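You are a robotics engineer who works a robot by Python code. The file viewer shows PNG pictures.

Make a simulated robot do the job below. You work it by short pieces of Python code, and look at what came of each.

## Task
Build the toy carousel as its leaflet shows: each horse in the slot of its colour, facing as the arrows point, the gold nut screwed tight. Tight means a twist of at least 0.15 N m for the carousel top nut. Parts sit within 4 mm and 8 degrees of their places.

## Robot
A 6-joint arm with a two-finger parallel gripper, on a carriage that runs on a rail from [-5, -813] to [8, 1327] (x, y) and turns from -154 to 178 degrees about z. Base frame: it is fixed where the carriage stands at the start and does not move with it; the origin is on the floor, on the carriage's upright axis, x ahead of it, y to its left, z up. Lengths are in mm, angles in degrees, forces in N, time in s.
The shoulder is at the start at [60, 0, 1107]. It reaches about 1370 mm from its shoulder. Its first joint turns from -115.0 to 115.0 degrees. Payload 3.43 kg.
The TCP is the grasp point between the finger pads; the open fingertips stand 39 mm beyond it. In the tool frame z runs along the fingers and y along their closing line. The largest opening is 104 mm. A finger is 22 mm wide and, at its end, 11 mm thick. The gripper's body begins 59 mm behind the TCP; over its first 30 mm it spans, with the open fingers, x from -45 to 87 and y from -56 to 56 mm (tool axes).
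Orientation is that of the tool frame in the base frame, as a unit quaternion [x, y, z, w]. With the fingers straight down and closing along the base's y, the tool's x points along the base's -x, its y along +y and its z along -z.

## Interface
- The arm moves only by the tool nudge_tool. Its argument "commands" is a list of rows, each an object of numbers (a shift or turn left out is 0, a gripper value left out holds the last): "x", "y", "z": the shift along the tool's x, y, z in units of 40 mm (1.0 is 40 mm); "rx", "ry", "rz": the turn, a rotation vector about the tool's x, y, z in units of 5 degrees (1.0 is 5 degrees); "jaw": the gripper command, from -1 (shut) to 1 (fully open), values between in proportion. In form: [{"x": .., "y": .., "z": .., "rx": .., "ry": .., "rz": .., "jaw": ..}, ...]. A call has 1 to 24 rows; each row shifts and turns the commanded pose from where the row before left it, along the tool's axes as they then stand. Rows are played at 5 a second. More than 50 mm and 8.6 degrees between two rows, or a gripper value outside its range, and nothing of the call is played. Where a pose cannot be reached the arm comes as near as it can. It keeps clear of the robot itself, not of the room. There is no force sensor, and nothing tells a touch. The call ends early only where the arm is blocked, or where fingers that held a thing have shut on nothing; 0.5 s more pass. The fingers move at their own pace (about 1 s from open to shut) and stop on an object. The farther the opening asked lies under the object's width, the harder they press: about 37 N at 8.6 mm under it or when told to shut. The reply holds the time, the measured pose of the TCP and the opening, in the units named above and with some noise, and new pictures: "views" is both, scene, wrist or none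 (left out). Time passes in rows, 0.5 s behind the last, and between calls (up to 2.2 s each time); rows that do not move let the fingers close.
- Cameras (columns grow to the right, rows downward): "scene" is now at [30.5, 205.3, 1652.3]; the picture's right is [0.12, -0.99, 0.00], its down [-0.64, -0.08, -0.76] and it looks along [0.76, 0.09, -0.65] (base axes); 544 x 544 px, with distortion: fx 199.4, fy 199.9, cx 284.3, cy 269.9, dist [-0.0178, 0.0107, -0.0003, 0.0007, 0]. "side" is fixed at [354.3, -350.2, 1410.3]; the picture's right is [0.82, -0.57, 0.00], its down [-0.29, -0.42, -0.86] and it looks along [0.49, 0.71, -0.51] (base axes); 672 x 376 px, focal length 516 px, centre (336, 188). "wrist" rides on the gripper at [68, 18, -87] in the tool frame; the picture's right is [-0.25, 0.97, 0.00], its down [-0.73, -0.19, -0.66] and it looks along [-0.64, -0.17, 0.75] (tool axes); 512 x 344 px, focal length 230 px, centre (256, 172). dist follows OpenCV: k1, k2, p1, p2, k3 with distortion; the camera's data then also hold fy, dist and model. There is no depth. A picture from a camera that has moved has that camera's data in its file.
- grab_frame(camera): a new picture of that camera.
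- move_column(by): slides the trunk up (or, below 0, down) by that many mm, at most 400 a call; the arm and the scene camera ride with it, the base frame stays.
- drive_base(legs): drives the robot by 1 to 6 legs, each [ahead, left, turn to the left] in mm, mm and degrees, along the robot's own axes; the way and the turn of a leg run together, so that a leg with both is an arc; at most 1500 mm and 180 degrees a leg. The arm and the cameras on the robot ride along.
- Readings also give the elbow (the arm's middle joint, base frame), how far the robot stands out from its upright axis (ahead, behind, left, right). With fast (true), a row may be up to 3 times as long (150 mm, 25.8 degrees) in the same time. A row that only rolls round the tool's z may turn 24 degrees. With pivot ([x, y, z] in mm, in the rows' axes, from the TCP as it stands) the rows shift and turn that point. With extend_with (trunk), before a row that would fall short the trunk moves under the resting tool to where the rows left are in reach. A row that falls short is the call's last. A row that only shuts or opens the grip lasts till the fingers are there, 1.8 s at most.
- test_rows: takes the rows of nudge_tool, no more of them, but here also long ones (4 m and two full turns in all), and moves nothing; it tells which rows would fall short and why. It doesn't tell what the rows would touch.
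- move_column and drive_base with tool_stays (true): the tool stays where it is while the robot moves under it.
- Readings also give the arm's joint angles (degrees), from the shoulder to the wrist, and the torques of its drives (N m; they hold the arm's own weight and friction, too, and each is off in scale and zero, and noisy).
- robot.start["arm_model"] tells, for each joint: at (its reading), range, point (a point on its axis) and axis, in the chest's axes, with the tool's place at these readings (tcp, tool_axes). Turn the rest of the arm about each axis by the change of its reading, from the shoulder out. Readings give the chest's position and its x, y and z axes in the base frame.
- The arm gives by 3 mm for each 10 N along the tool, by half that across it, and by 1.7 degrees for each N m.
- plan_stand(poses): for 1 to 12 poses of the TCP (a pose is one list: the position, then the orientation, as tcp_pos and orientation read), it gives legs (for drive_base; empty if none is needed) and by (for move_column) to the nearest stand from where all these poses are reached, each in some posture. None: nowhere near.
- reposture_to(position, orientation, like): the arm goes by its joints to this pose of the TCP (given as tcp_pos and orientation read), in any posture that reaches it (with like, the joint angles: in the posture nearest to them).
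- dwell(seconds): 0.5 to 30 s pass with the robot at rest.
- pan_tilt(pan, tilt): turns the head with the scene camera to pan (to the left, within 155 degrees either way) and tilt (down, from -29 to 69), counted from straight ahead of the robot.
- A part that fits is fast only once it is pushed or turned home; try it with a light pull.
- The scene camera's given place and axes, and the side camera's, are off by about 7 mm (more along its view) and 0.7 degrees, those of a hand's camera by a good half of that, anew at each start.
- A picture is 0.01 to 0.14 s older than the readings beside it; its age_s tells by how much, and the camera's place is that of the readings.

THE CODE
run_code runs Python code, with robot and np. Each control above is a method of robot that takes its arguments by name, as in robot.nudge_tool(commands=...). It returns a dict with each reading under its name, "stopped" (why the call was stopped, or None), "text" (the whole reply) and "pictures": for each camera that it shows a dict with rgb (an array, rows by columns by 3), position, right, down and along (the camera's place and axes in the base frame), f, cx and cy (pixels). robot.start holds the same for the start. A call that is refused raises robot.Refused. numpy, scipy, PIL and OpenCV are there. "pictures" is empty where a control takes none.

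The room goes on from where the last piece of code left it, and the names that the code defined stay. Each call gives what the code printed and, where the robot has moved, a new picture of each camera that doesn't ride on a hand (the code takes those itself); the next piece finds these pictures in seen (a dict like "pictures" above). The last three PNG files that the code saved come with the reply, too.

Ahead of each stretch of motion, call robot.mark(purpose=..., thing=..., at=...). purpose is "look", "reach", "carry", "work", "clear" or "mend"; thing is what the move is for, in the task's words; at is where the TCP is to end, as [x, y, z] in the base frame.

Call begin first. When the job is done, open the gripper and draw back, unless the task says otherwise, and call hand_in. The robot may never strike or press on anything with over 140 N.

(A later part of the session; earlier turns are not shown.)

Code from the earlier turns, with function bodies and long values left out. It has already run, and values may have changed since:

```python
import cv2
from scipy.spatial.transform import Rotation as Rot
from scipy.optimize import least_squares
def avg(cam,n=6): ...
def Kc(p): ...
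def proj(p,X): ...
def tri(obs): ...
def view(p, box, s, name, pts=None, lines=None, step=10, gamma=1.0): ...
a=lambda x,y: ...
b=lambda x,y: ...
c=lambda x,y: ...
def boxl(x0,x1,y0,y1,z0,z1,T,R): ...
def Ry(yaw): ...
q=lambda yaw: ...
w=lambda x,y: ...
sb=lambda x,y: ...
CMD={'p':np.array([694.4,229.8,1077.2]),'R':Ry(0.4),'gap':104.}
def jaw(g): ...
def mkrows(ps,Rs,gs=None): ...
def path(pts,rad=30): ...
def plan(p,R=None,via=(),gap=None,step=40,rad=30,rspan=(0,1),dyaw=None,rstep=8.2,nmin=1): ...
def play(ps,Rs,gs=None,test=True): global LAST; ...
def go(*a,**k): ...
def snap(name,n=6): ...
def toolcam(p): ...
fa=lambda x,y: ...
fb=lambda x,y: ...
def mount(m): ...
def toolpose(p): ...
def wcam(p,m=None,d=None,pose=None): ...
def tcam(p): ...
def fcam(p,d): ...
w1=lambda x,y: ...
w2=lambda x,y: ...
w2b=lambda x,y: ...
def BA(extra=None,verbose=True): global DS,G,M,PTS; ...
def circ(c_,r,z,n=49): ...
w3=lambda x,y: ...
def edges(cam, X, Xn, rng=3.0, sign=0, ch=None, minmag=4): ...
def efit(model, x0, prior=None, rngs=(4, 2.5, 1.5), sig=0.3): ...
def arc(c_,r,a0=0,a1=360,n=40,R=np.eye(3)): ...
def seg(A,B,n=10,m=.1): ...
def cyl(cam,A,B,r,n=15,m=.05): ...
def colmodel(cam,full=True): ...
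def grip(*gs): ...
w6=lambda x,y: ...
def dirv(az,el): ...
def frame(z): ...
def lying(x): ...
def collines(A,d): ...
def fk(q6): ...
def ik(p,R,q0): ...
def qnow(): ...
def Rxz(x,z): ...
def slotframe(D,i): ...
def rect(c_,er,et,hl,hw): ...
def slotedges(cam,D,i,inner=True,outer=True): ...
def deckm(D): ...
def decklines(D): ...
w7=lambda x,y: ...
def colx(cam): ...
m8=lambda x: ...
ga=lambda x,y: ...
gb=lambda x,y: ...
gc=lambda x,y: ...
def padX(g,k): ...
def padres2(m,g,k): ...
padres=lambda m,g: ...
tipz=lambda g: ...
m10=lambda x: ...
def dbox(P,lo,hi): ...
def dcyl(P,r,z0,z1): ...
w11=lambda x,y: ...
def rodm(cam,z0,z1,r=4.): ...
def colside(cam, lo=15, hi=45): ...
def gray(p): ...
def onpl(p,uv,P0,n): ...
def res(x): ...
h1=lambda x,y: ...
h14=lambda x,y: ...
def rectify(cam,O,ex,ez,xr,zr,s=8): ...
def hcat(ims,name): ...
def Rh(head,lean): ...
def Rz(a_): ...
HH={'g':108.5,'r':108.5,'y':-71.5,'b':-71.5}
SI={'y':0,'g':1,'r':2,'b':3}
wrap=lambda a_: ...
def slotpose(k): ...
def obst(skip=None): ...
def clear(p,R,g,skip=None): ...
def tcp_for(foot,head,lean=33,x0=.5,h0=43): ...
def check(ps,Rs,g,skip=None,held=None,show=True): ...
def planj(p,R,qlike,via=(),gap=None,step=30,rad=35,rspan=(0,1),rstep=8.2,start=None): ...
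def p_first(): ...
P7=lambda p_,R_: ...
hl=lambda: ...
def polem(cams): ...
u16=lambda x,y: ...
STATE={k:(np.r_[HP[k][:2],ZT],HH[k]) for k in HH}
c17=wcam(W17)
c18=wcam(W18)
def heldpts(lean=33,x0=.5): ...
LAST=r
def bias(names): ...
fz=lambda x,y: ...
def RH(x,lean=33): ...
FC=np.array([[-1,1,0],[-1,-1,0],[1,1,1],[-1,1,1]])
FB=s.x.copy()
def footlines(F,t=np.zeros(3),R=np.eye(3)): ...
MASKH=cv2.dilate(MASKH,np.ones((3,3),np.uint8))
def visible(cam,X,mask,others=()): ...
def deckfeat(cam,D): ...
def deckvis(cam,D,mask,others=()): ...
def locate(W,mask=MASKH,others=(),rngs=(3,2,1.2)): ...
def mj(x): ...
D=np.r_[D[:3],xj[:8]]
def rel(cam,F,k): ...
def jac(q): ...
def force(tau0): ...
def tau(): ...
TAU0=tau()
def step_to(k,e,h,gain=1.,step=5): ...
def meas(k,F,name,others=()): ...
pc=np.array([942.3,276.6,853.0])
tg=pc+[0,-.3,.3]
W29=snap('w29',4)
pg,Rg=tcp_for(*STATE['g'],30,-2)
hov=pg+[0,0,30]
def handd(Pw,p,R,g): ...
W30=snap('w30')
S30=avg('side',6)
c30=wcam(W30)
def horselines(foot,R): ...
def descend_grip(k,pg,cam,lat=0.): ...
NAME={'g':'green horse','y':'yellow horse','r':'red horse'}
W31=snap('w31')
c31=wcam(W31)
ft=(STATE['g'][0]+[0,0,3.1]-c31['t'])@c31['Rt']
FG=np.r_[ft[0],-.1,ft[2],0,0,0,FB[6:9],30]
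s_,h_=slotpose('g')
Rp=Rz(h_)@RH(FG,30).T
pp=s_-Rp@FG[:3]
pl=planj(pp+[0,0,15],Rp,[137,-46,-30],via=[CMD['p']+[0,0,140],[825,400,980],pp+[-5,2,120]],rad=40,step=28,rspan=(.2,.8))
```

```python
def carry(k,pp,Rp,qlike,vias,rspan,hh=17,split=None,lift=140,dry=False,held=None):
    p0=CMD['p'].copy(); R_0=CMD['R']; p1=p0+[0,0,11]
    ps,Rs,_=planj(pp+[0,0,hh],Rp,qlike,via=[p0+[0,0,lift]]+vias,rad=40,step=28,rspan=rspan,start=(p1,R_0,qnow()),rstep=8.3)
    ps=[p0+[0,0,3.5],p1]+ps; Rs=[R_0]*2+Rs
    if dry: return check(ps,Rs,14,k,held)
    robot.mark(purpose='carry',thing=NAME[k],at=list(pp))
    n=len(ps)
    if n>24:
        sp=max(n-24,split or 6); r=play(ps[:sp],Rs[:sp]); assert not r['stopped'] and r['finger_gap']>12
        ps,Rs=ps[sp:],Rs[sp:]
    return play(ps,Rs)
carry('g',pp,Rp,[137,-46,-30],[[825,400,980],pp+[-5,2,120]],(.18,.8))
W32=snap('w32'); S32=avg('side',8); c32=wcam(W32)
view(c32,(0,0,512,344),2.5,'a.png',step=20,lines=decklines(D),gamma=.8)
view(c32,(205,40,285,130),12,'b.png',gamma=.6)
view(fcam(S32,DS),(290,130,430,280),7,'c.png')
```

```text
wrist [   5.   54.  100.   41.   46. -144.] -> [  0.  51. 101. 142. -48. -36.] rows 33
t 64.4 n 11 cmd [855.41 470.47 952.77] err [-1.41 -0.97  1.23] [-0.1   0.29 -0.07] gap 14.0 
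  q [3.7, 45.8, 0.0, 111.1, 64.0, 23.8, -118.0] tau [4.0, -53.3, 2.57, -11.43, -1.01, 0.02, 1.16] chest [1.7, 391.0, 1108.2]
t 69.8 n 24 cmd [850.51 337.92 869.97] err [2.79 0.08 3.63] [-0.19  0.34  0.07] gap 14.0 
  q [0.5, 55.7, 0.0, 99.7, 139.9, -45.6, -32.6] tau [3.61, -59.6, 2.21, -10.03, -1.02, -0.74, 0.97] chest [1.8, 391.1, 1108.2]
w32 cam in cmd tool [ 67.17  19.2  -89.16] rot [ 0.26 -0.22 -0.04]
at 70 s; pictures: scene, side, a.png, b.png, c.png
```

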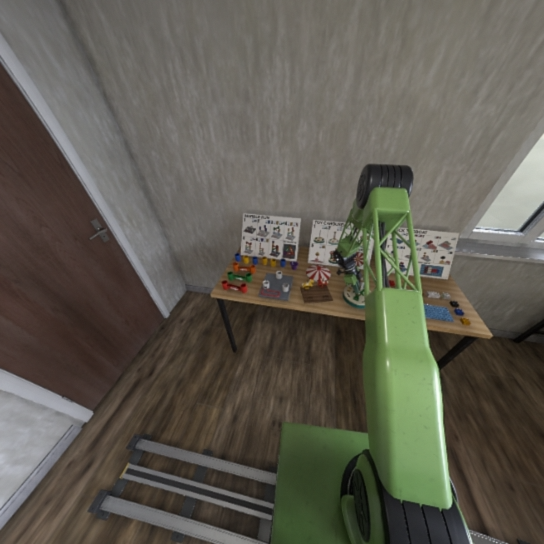

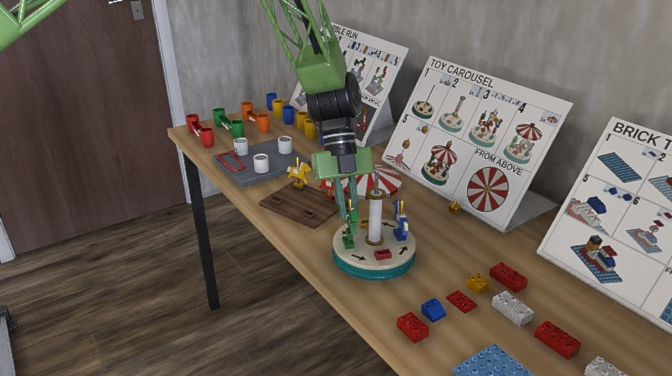

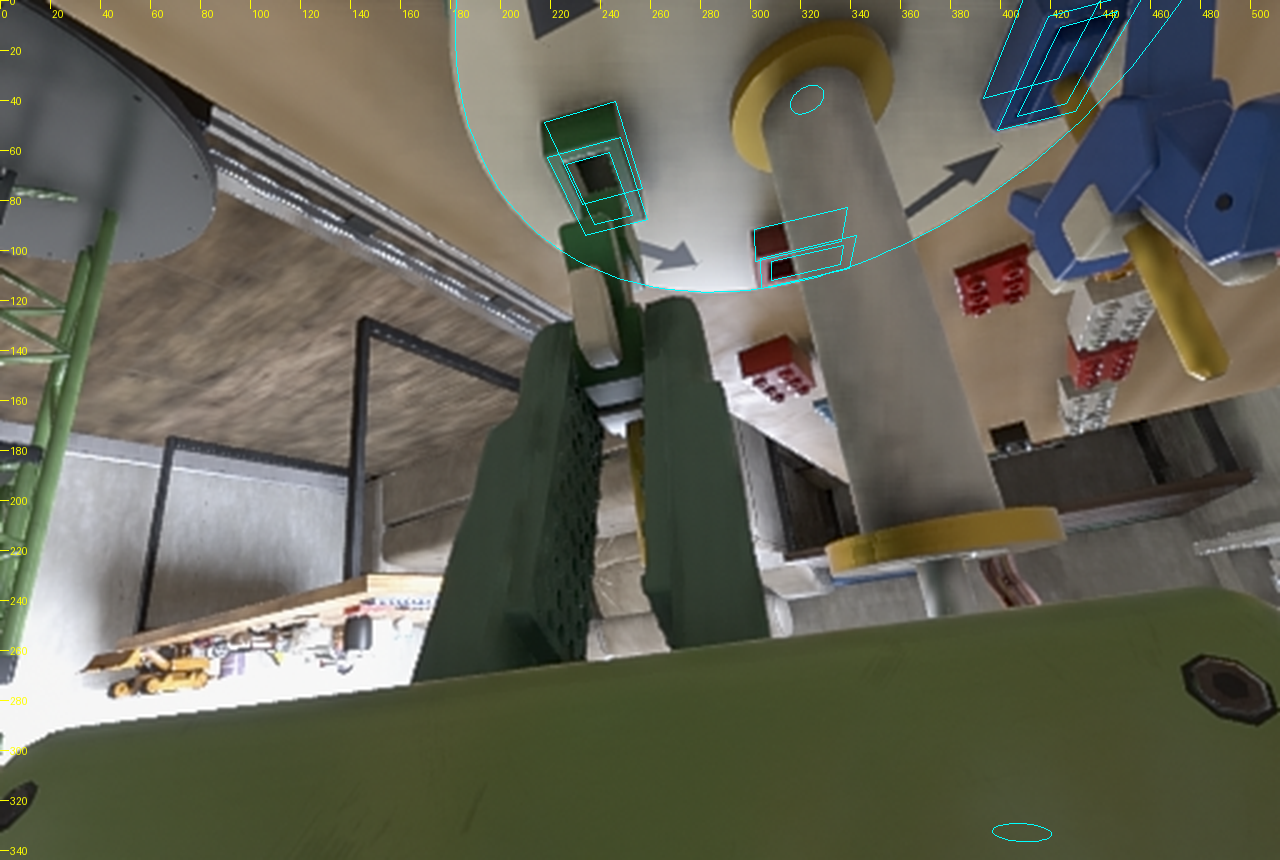

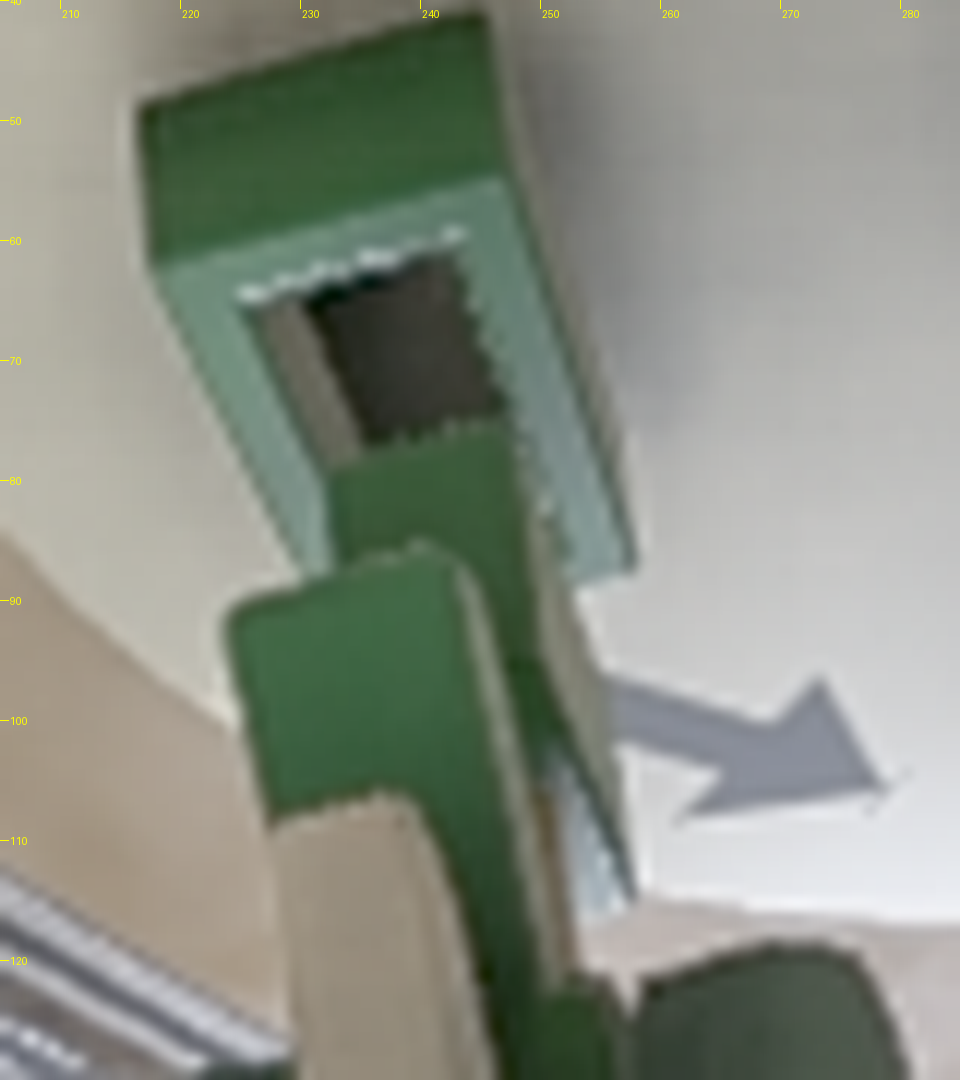

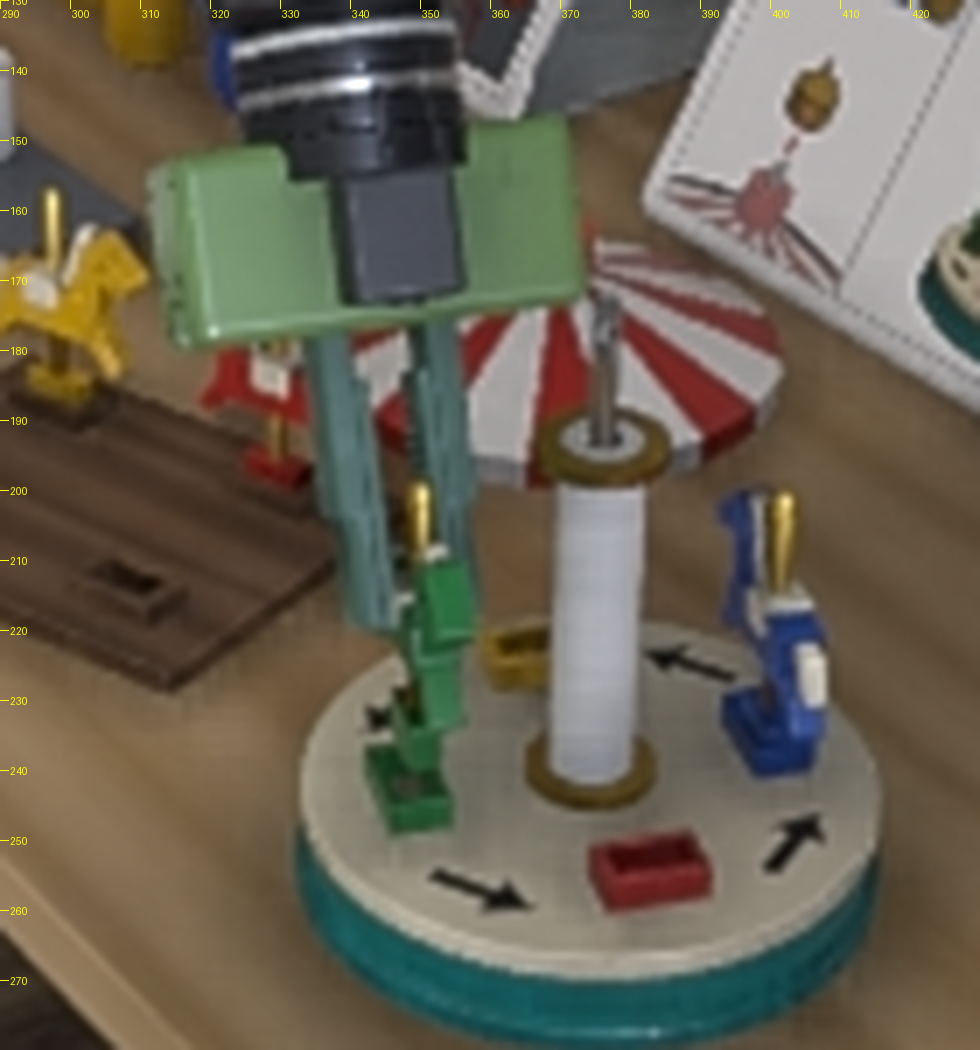

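```python
ZF=np.mean([(c_['t']+c_['Rt']@FB[:3])[2] for c_ in (c17,c18)])+.15; print('tray floor',ZF)
def fitfoot(k,UV,cg,lean):
    tc=tcam(cg); ft=(np.r_[STATE[k][0][:2],ZF]-cg['t'])@cg['Rt']; R0_=Rh(0,lean).T
    r0=Rot.from_matrix(R0_.T@cg['Rt'].T@Rz(HH[k])).as_rotvec(degrees=True)*[0,1,0]
    s=least_squares(lambda x:np.r_[((proj(tc,(FC*FB[6:9])@RH(x,lean).T+x[:3])-UV)/.4).ravel(),(x[3:6]-r0)/.4,x[1]/.4,(x[:3]-ft)@R0_[:,0]/1.,(x[:3]-ft)@R0_[:,2]/.6],np.r_[ft,0,0,0])
    print('foot',s.x,'moved',(s.x[:3]-ft)@R0_,s.fun[:8]); return np.r_[s.x,FB[6:9],lean]
FG=fitfoot('g',np.array([fz(512,415),fz(326,470),fz(641,903),fz(540,660)]),c31,30)
def hmask(F):
    m=MASKH.copy(); m[:115]=0; m[:115,:0]=0; tc=tcam(W32); R_=RH(F,F[9] if len(F)>9 else 33)
    for P in (np.vstack(footlines(F)),np.array([[x,y,z] for y in(-6.5,6.5) for x,z in [(-30,26),(-26,25),(-33,45),(-21,54),(21,36),(0,14)]])@R_.T+F[:3]):
        cv2.fillConvexPoly(m,cv2.convexHull(proj(tc,P).round().astype(np.int32)),1)
    return cv2.dilate(m,np.ones((3,3),np.uint8))
def meas(k,F,name,W=None):
    W=snap(name,4) if W is None else W
    oth=[(STATE[j][0][:2],28) for j in STATE if j!=k and STATE[j][0][2]>780]
    c_,mm=locate(W,hmask(F),others=oth); e,er=rel(c_,F,k); f=force(TAU0)
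    view(c_,(205,30,285,120),12,'b.png',gamma=.6,lines=footlines(F,c_['t'],c_['Rt'])[:2]+decklines(D)[3+3*SI[k]:5+3*SI[k]]); return e,er,f
TAU0=tau(); e,er,f=meas('g',FG,'w32',W32)
step_to('g',e,12.0,.9)
e,er,f=meas('g',FG,'w33')
```

```text
tray floor 770.3444063823767
foot [16.04  0.14 57.57  0.11 -0.22  0.06] moved [0.62 0.21 0.19] [-0.11  0.66 -0.84 -0.23 -0.25 -0.09  0.88 -0.45]
fit [ 0.95 -0.98  0.05  0.11  0.2  -0.01] +- [0.2  0.13 0.14 0.08 0.09 0.09] n 128 med 0.11
foot in slot frame (along, left, up) [ 0.88  2.51 20.69] rot [-0.35 -0.41 -0.03]
force on hand ~ [-0. -0. -0.]
t 70.8 n 3 cmd [848.68 339.46 861.28] err [ 1.32 -1.76  2.02] [-0.19  0.34  0.07] gap 14.0 
  q [0.4, 56.3, 0.0, 100.1, 139.3, -44.9, -31.7] tau [4.3, -60.13, 2.84, -9.9, -0.87, -0.79, 0.88] chest [1.9, 391.1, 1108.2]
w33 cam in cmd tool [ 67.79  17.58 -87.2 ] rot [ 0.04 -0.2  -0.08]
fit [0.25 0.11 0.93 0.07 0.11 0.14] +- [0.2  0.14 0.16 0.09 0.09 0.09] n 121 med 0.09
foot in slot frame (along, left, up) [ 0.64 -1.44 11.01] rot [-0.09 -0.38  0.25]
force on hand ~ [ 0.4  0.4 -0.2]
at 71 s; pictures: scene, side, b.png
```

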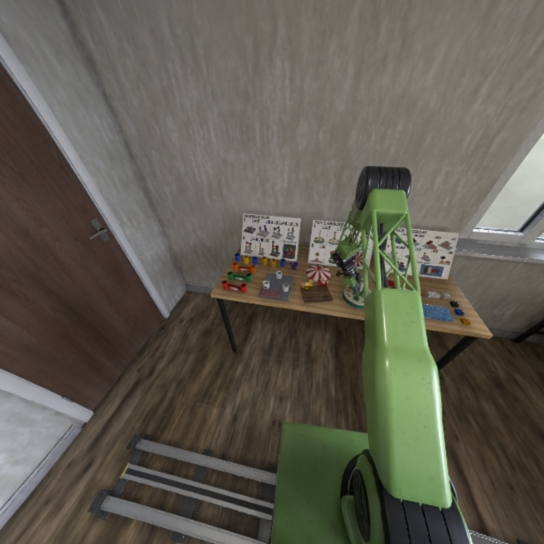

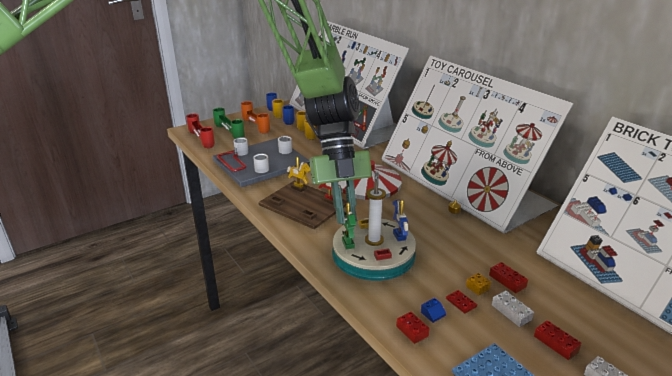

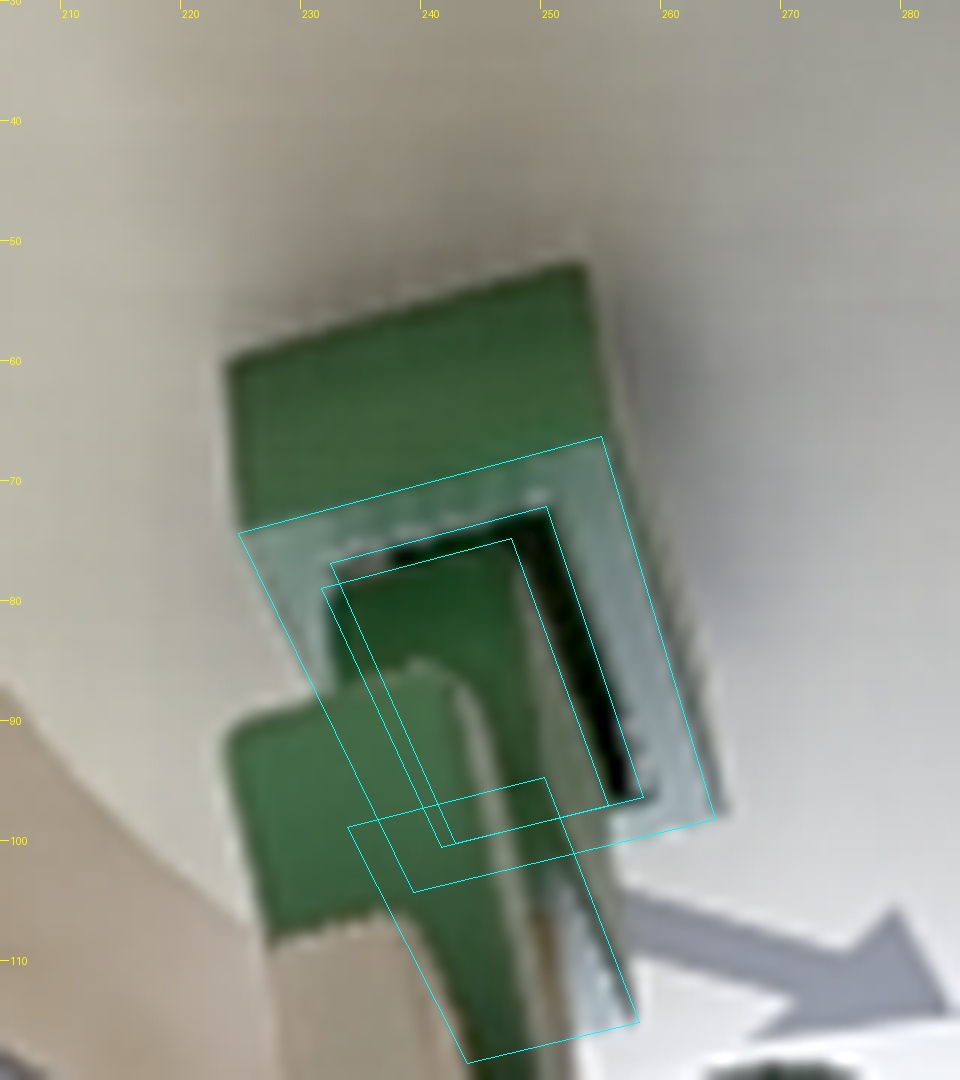

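```python
def enter(k,e,gain=.9,h=7.5,aim=(.2,-.1)):
    s_,h_=slotpose(k); dl=Rz(h_)@np.array([(aim[0]-e[0])*gain,(aim[1]-e[1])*gain,0]); p0=CMD['p'].copy(); z1=min(0,11.5-e[2])
    return play([p0+dl+[0,0,z1],p0+dl+[0,0,(z1+h-e[2])/2],p0+dl+[0,0,h-e[2]]],[CMD['R']]*3)
def seat(k,F,name,e):
    go(CMD['p']+[0,0,-e[2]-2],step=4.5); return meas(k,F,name)
enter('g',e); e,er,f=meas('g',FG,'w34')
if e[2]<9.6 and f[2]<5:
    e,er,f=seat('g',FG,'w35',e)
```

```text
t 71.6 n 3 cmd [849.94 339.4  857.77] err [ 0.36 -0.7   3.83] [-0.24  0.04  0.15] gap 14.0 
  q [0.4, 56.4, 0.0, 100.0, 139.0, -44.7, -31.3] tau [4.1, -55.14, 2.53, -8.33, -0.48, -0.86, 0.82] chest [1.4, 390.6, 1107.3]
w34 cam in cmd tool [ 66.39  18.26 -89.63] rot [-0.21 -0.15  0.06]
fit [ 0.57 -0.17  0.95  0.13  0.26  0.05] +- [0.2  0.14 0.16 0.08 0.09 0.09] n 113 med 0.09
foot in slot frame (along, left, up) [0.01 0.08 9.74] rot [ 0.04 -0.34  0.17]
force on hand ~ [2.6 0.3 4.4]
at 72 s; pictures: scene, side, b.png
```

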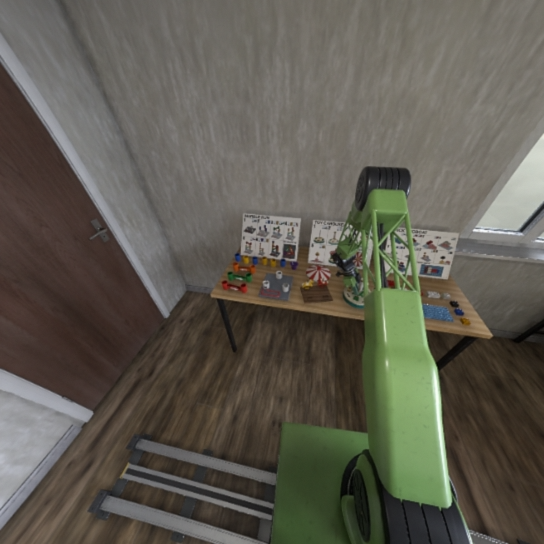

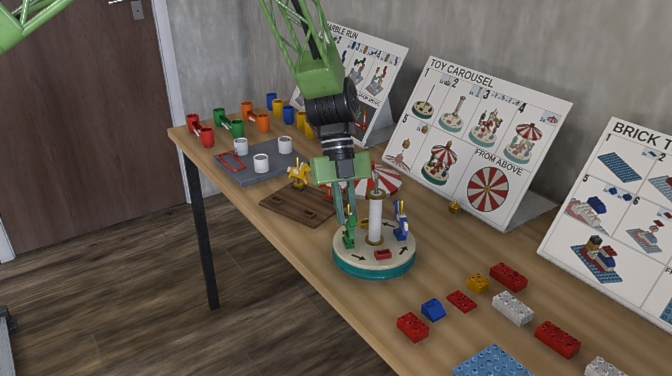

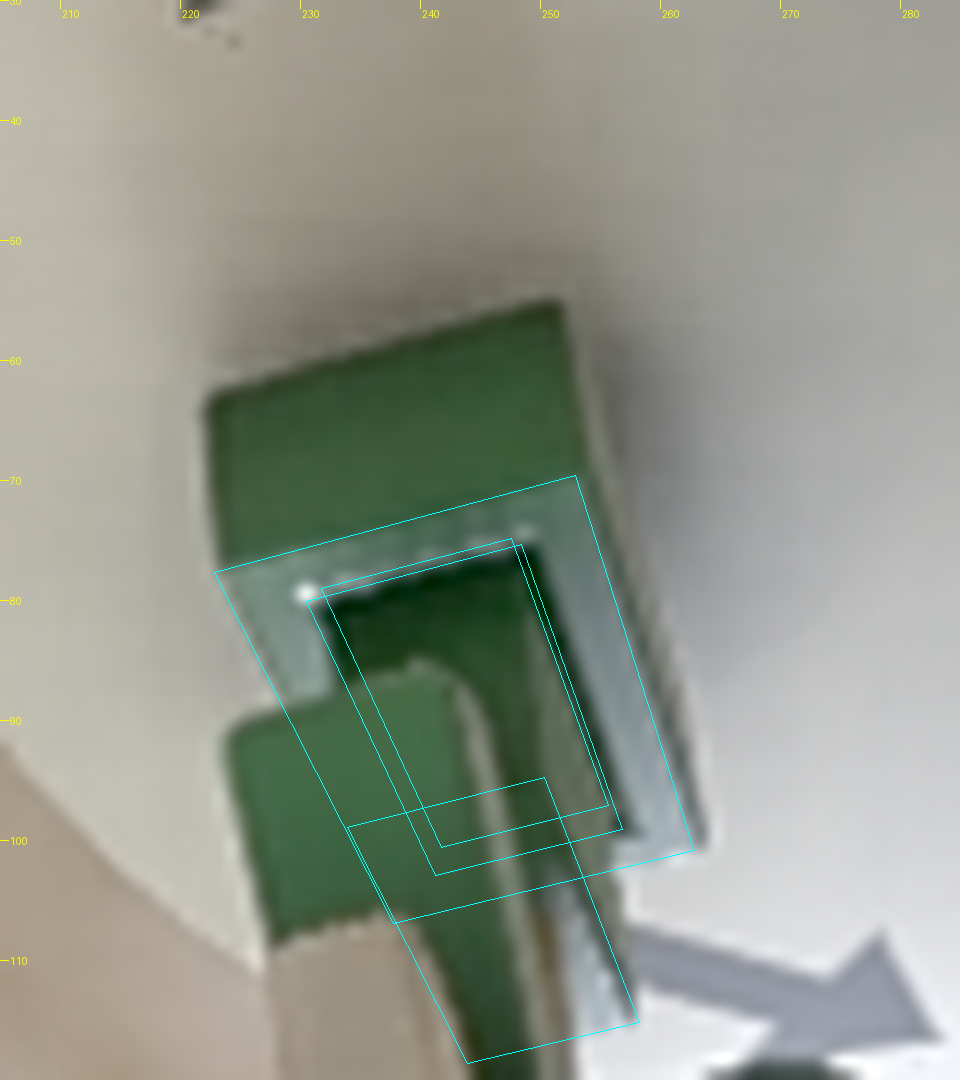

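```python
s_,h_=slotpose('g'); hd=dirv(h_,0); p0=CMD['p'].copy()
play([p0+hd*1.2+[0,0,1.6],p0+hd*1.3+[0,0,0],p0+hd*1.3+[0,0,-1.5]],[CMD['R']]*3)
e,er,f=meas('g',FG,'w35')
if e[2]<9 and f[2]<5:
    e,er,f=seat('g',FG,'w36',e)
```

```text
t 72.3 n 3 cmd [849.49 338.18 856.27] err [ 0.01 -0.48  3.53] [ 0.18 -0.52  0.28] gap 14.0 
  q [0.5, 56.4, 0.0, 100.3, 138.7, -43.8, -31.1] tau [7.57, -55.86, 3.04, -6.81, -0.75, -1.83, 0.8] chest [1.5, 390.7, 1107.3]
w35 cam in cmd tool [ 67.95  17.27 -91.34] rot [-0.48  0.35  0.04]
fit [ 0.69 -0.66  0.64  0.05  0.24 -0.01] +- [0.2  0.13 0.14 0.08 0.09 0.09] n 116 med 0.05
foot in slot frame (along, left, up) [-0.01  0.19  7.53] rot [0.3  0.09 0.26]
force on hand ~ [5.1 4.4 2.8]
t 73.3 n 4 cmd [849.49 338.18 846.74] err [0.21 0.12 6.06] [-0.16 -0.08  0.1 ] gap 14.0 
  q [0.4, 57.0, 0.0, 100.0, 138.6, -44.0, -30.8] tau [4.48, -48.35, 2.83, -5.97, -0.59, 0.14, 0.95] chest [1.1, 390.6, 1107.5]
w36 cam in cmd tool [ 66.38  17.62 -92.2 ] rot [-0.33 -0.07 -0.14]
fit [ 0.74  0.05  0.69 -0.04  0.09 -0.27] +- [0.2  0.13 0.14 0.08 0.09 0.1 ] n 116 med 0.06
foot in slot frame (along, left, up) [0.08 0.03 0.6 ] rot [ 0.25 -0.35  0.08]
force on hand ~ [ 1.9  1.2 13.9]
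at 73 s; pictures: scene, side, b.png
```

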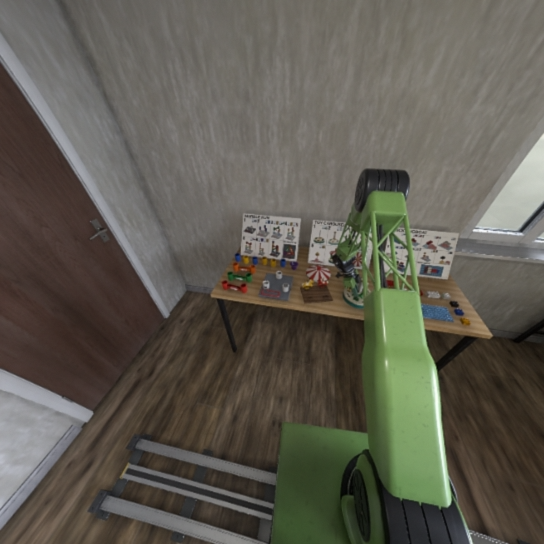

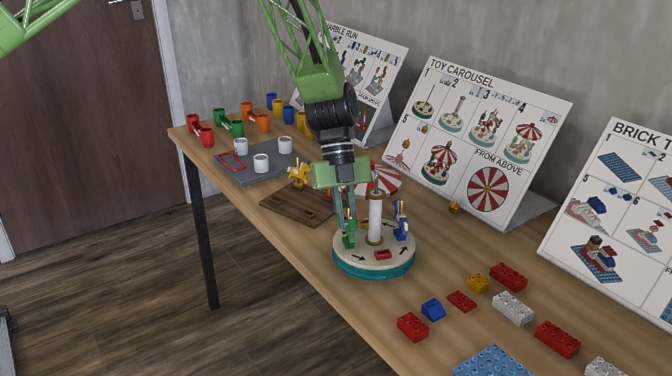

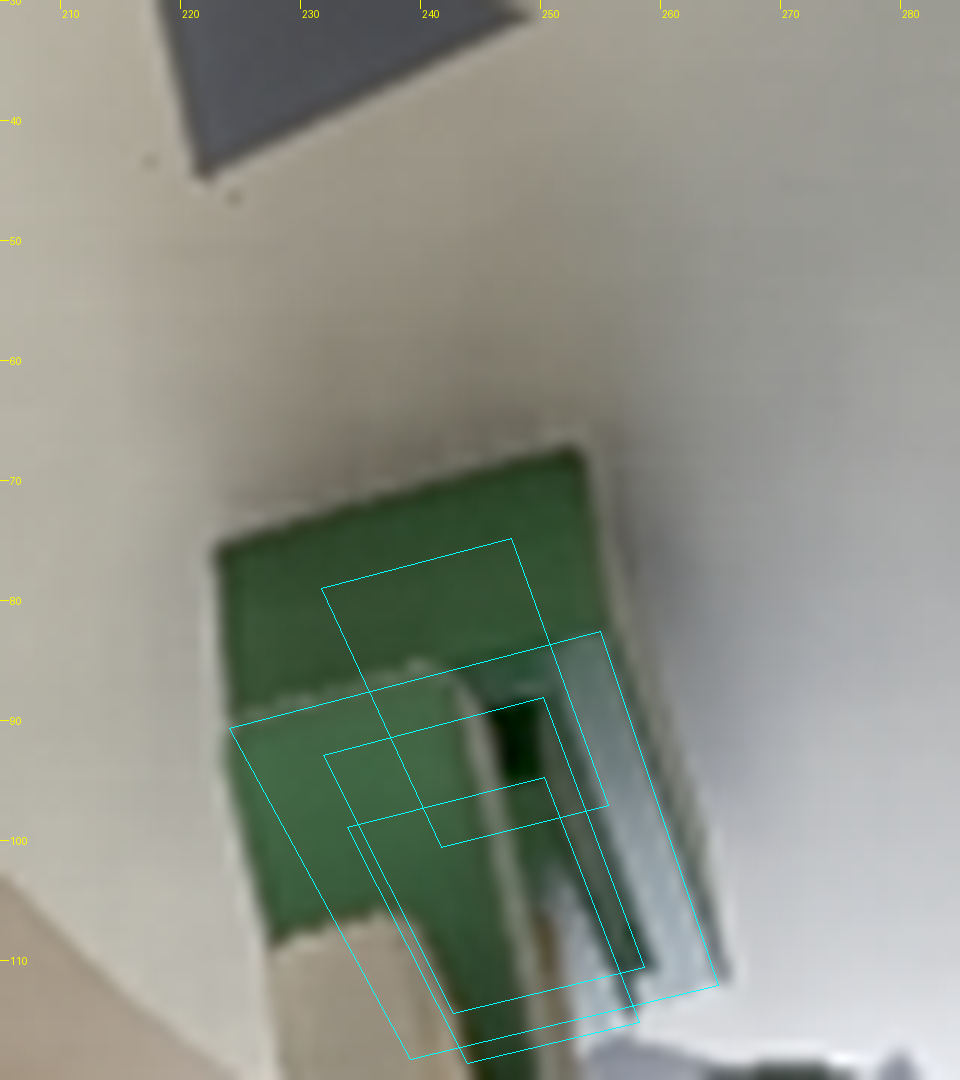

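```python
def release(k,f):
    robot.mark(purpose='clear',thing=NAME[k],at=list(CMD['p']+[0,0,120]))
    tg=CMD['p']+[0,0,max(0,f[2]/3.3)]
    play([tg,tg],[CMD['R']]*2,[None,27]); STATE[k]=slotpose(k)
release('g',f)
W37=snap('w37',4); view(W37,(180,30,420,240),4,'a.png',gamma=.8)
CH=np.array(LAST['chest position'])
pg,Rg=tcp_for(*STATE['y'],30,-2); hov=pg+[-1,0,28]
pl=planj(hov,Rg,[125,-40,-40],via=[CMD['p']+[-2,0,105],hov+[-5,-10,85]],rad=40,step=34,rspan=(.2,.8))
check(pl[0],pl[1],28)
```

```text
t 74.0 n 2 cmd [849.49 338.18 850.96] err [-1.19 -1.78  1.74] [-0.33 -0.03  0.17] gap 26.9 
  q [0.5, 56.9, 0.0, 100.2, 138.3, -44.0, -30.6] tau [4.09, -60.02, 3.01, -9.93, -0.88, -0.78, 0.88] chest [1.5, 390.6, 1107.0]
w37 cam in cmd tool [ 66.88  17.02 -88.31] rot [-0.28 -0.16  0.08]
wrist [  0.  51. 100. 142. -48. -36.] -> [-17.  52.  97. 133. -43. -49.] rows 14
[849. 338. 868.] [  0.  56. 100. 139. -45. -32.] 5.7 ('g', 'fing') 
[849. 338. 901.] [  0.  54. 100. 141. -46. -34.] 8.7 ('col', 'fing') 
[848. 341. 935.] [  0.  51. 100. 142. -48. -36.] 11.7 ('col', 'fing') 
[852. 366. 954.] [ -2.  50. 101. 141. -48. -37.] 35.2 ('rod', 'fing') 
[857. 400. 953.] [ -4.  50. 101. 140. -47. -39.] 58.4 ('col', 'fing') 
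[862. 433. 951.] [ -7.  50. 101. 139. -46. -41.] 88.7 ('col', 'fing') 
[867. 466. 950.] [ -9.  50. 100. 138. -46. -42.] 90.1 ('r', 'fing') 
[872. 499. 948.] [-11.  50. 100. 136. -45. -44.] 71.9 ('r', 'fing') 
[877. 532. 947.] [-13.  51.  99. 135. -44. -46.] 69.7 ('r', 'fing') 
[882. 566. 945.] [-16.  51.  98. 134. -43. -47.] 71.8 ('y', 'fing') 
[887. 597. 936.] [-18.  52.  97. 133. -43. -49.] 52.4 ('y', 'fing') 
[890. 613. 908.] [-18.  54.  96. 132. -43. -47.] 25.6 ('y', 'fing') 
[892. 617. 875.] [-19.  57.  95. 131. -41. -45.] 11.5 ('y', 'fing') 
[893. 619. 858.] [-19.  58.  95. 130. -41. -44.] 11.8 ('y', 'fing') 
every row is in reach
at 74 s; pictures: scene, side, a.png
```

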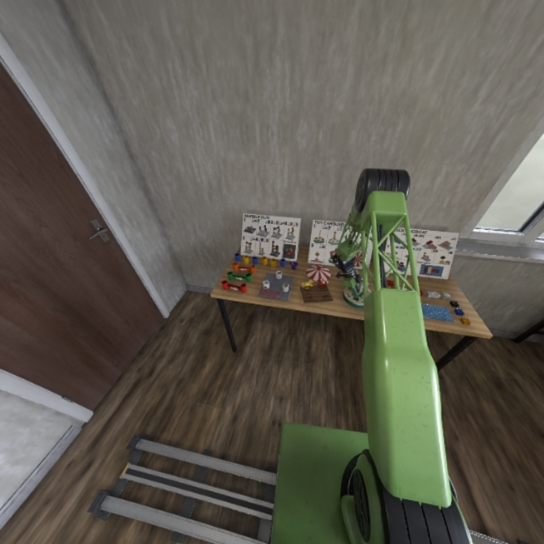

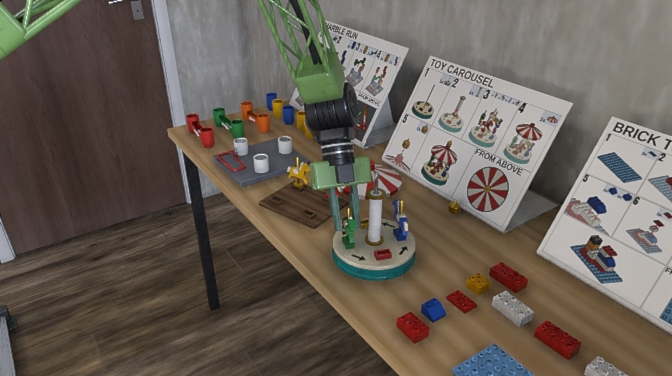

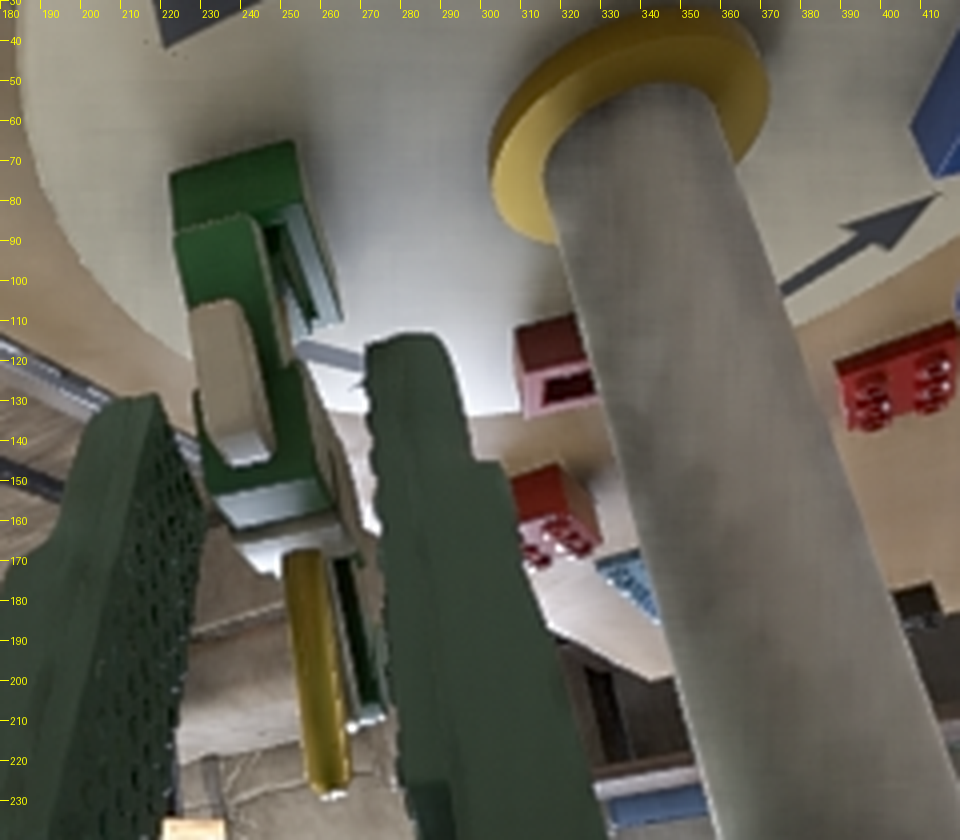

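```python
p2,R2=tcp_for(*slotpose('y'),30,-2); print(ik(p2,R2,[0,55,90,0,50,-160])[0],clear(pg,Rg,32,'y'))
assert ik(p2,R2,[0,55,90,0,50,-160])[0][5]>-170.5
robot.mark(purpose='reach',thing='yellow horse',at=list(pg))
play(pl[0],pl[1],[None]*5+[32]*(len(pl[0])-5))
W38=snap('w38'); S38=avg('side',6); c38=wcam(W38)
view(c38,(190,0,320,210),6,'a.png',gamma=.7,lines=horselines(STATE['y'][0],Rz(HH['y'])))
view(fcam(S38,DS),(250,90,430,280),6,'c.png',lines=decklines(D)[:1])
```

```text
[   8.3    64.     76.32    8.43   68.92 -169.23] (np.float64(31.1), 'mar', 'cam')
t 77.3 n 14 cmd [893.32 619.1  857.92] err [-0.32 -2.4   2.08] [-0.36  0.23 -0.12] gap 31.5 
  q [-18.7, 58.0, 0.0, 94.9, 130.4, -41.2, -44.2] tau [4.9, -60.65, 2.49, -11.07, -0.95, -0.63, 0.93] chest [1.4, 390.5, 1107.3]
w38 cam in cmd tool [ 66.14  16.99 -87.93] rot [ 0.09 -0.05 -0.06]
at 77 s; pictures: scene, side, a.png, c.png
```

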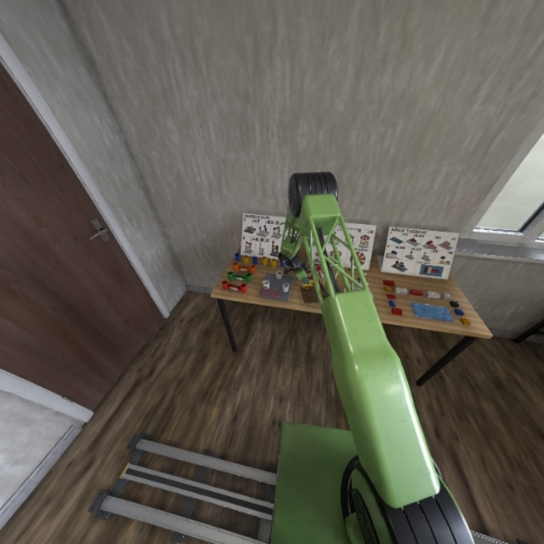

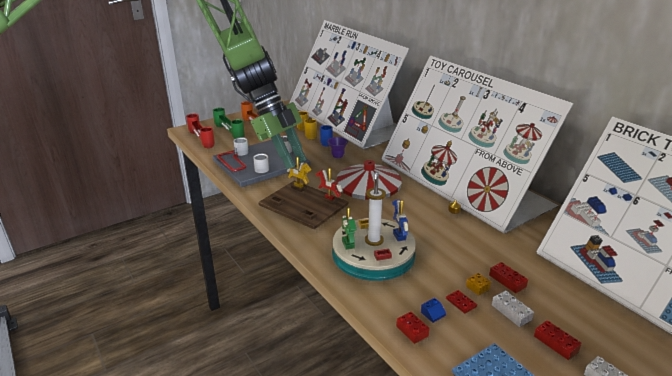

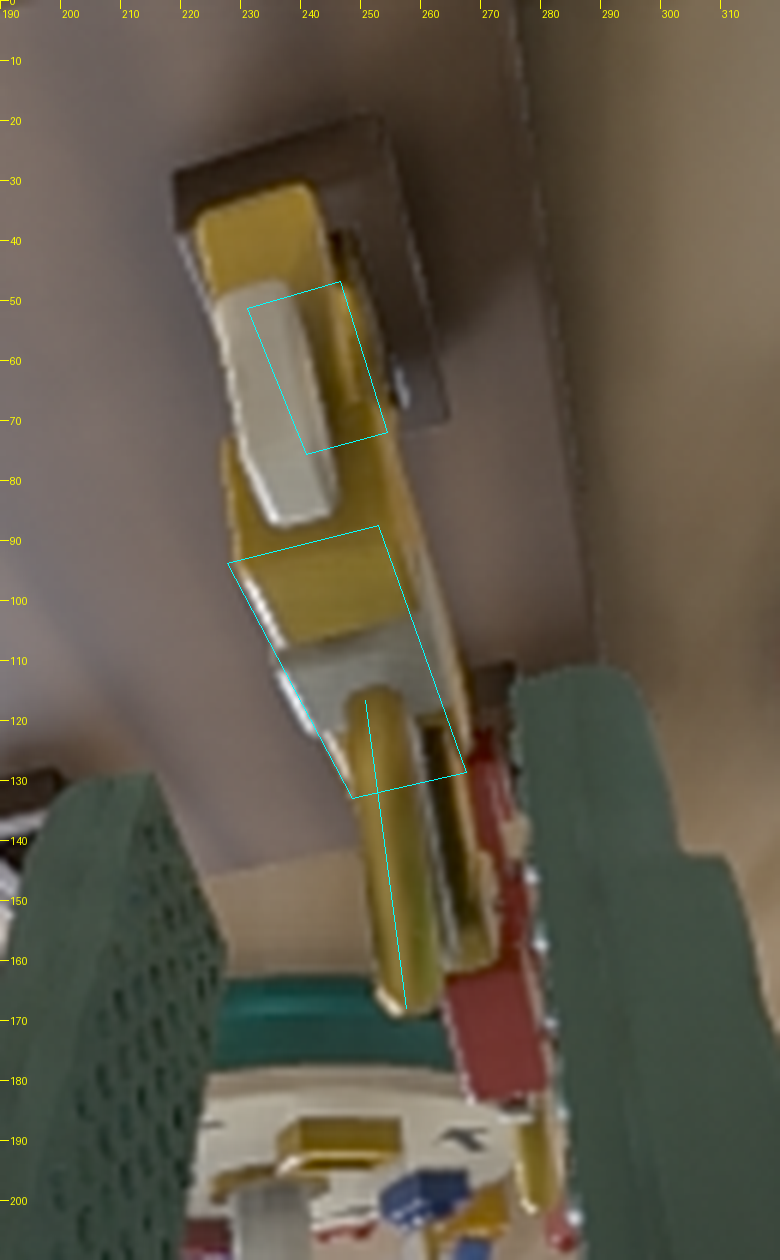

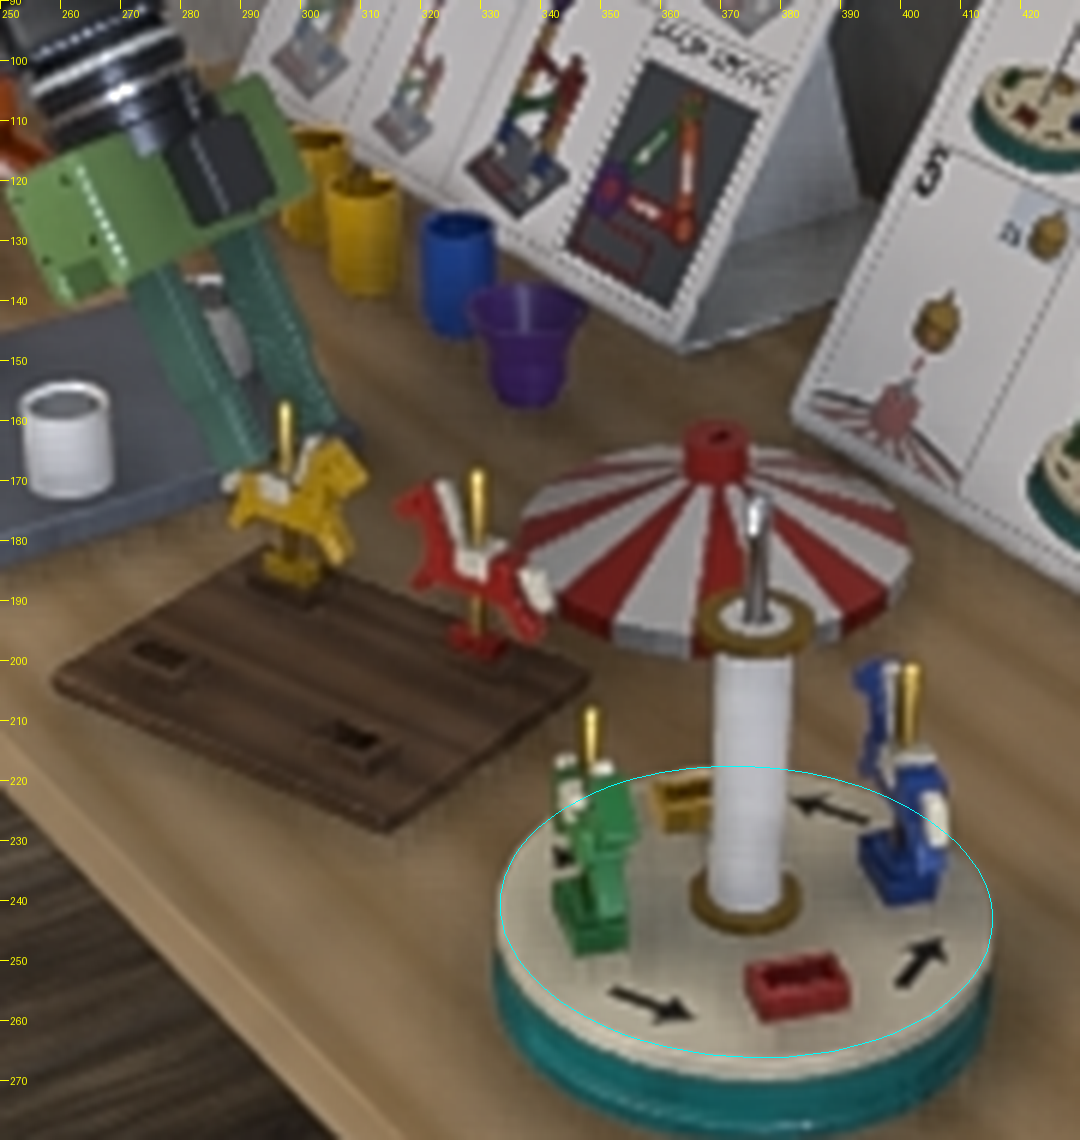

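```python
r=descend_grip('y',pg,c38,.5)
W39=snap('w39'); c39=wcam(W39)
view(c39,(190,30,320,240),6,'a.png',gamma=.7,lines=horselines(STATE['y'][0],Rz(HH['y'])))
ft=(STATE['y'][0]+[0,0,3.1]-c39['t'])@c39['Rt']; print(ft)
FY=np.r_[ft[0],0,ft[2],0,0,0,FB[6:9],30]
s_,h_=slotpose('y'); Rp=Rz(h_)@RH(FY,30).T; pp=s_-Rp@FY[:3]; print(pp,h_)
carry('y',pp,Rp,[8,69,-169],[pp+[2,8,105]],(.13,.85),lift=125,dry=True,held=heldpts(30,-2))
```

```text
err [-0.63 -2.13  1.94]
t 79.2 n 6 cmd [895.23 620.75 828.56] err [-1.03 -0.55  0.54] [-0.36  0.23 -0.12] gap 14.0 
  q [-18.8, 60.3, 0.0, 93.9, 129.3, -40.3, -42.6] tau [4.41, -62.79, 2.67, -10.3, -0.9, -0.73, 0.87] chest [1.5, 390.6, 1107.2]
w39 cam in cmd tool [ 68.41  18.63 -85.73] rot [ 0.08 -0.03 -0.04]
[16.61 -0.8  57.49]
[928.39 351.02 852.75] 159.35418276713085
wrist [-19.  56.  95. 133. -43. -47.] -> [   8.   59.   76.    8.   73. -168.] rows 34
[895. 621. 832.] [-19.  60.  94. 129. -40. -43.] 33.3 ('mar', 'cam') (24.7, 'r')
[895. 621. 840.] [-19.  60.  94. 130. -40. -43.] 40.8 ('mar', 'cam') (26.4, 'r')
[895. 621. 853.] [-19.  59.  94. 130. -41. -44.] 54.5 ('mar', 'cam') (33.9, 'r')
[895. 621. 881.] [-19.  57.  94. 132. -42. -46.] 64.2 ('r', 'fing') (37.1, 'r')
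[895. 621. 901.] [-19.  55.  96. 131. -41. -49.] 76.4 ('r', 'fing') (49.8, 'r')
[895. 621. 911.] [-19.  54.  98. 127. -37. -53.] 81.8 ('r', 'fing') (53.5, 'r')
[895. 620. 921.] [-18.  52. 100. 123. -34. -56.] 87.1 ('r', 'fing') (57.2, 'r')
[896. 618. 931.] [-18.  51. 102. 119. -30. -60.] 92.6 ('r', 'fing') (61.2, 'r')
[896. 613. 941.] [-17.  50. 103. 115. -26. -65.] 97.2 ('r', 'fing') (64.4, 'r')
[897. 605. 948.] [-16.  49. 105. 110. -22. -69.] 98.4 ('r', 'fing') (65.2, 'r')
[899. 595. 952.] [-14.  48. 106. 106. -18. -73.] 95.9 ('r', 'fing') (62.3, 'r')
[900. 584. 954.] [-12.  47. 107. 101. -13. -78.] 91.4 ('r', 'fing') (58.0, 'r')
[902. 573. 954.] [-11.  47. 108.  97.  -9. -82.] 86.4 ('r', 'fing') (53.7, 'r')
[903. 561. 955.] [ -9.  47. 109.  92.  -5. -86.] 81.0 ('r', 'fing') (48.9, 'r')
[905. 550. 955.] [ -7.  47. 109.  88.  -1. -91.] 77.1 ('r', 'fing') (45.5, 'r')
[906. 538. 955.] [ -5.  47. 109.  83.   4. -95.] 75.0 ('r', 'fing') (41.1, 'r')
[908. 527. 955.] [  -3.   47.  108.   79.    8. -100.] 74.6 ('r', 'fing') (36.9, 'r')
[909. 515. 955.] [  -2.   47.  108.   74.   12. -104.] 75.0 ('r', 'fing') (34.3, 'r')
[911. 504. 955.] [  -0.   47.  107.   70.   16. -109.] 76.3 ('r', 'fing') (33.9, 'r')
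[912. 493. 956.] [   1.   48.  105.   65.   20. -113.] 78.4 ('r', 'fing') (34.9, 'r')
[914. 482. 956.] [   3.   48.  104.   61.   25. -117.] 81.7 ('r', 'fing') (37.8, 'r')
[915. 471. 956.] [   4.   49.  102.   56.   29. -122.] 66.1 ('rod', 'cam') (42.9, 'r')
[917. 460. 956.] [   5.   49.  101.   52.   33. -126.] 51.8 ('rod', 'cam') (49.7, 'r')
[918. 449. 956.] [   6.   50.   99.   48.   37. -130.] 42.0 ('rod', 'cam') (57.8, 'r')
[920. 438. 956.] [   7.   51.   96.   43.   41. -134.] 31.2 ('rod', 'cam') (65.8, 'r')
[921. 427. 957.] [   8.   51.   94.   39.   45. -138.] 25.4 ('rod', 'cam') (74.4, 'r')
[923. 416. 957.] [   8.   52.   92.   35.   49. -143.] 32.6 ('rod', 'cam') (79.6, 'col')
[924. 406. 957.] [   9.   53.   89.   30.   53. -147.] 44.8 ('rod', 'cam') (71.8, 'col')
[926. 395. 957.] [   9.   54.   87.   26.   57. -151.] 47.7 ('rod', 'body') (64.5, 'col')
[927. 384. 956.] [   9.   55.   84.   22.   61. -155.] 48.9 ('rod', 'body') (57.8, 'col')
[928. 374. 952.] [   9.   56.   82.   17.   65. -159.] 41.8 ('col', 'fing') (51.4, 'col')
[929. 365. 945.] [   8.   58.   79.   13.   69. -164.] 31.5 ('col', 'fing') (46.1, 'col')
[930. 360. 936.] [   8.   59.   77.    9.   73. -168.] 23.7 ('col', 'fing') (37.5, 'col')
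[929. 355. 911.] [   8.   61.   76.    8.   72. -169.] 17.5 ('col', 'fing') (28.2, 'b')
[929. 352. 883.] [   8.   62.   76.    8.   70. -169.] 16.8 ('col', 'fing') (20.2, 'b')
[928. 351. 870.] [   8.   63.   76.    8.   70. -169.] 17.7 ('rod', 'body') (18.0, 'b')
every row is in reach
at 79 s; pictures: scene, side, a.png
```

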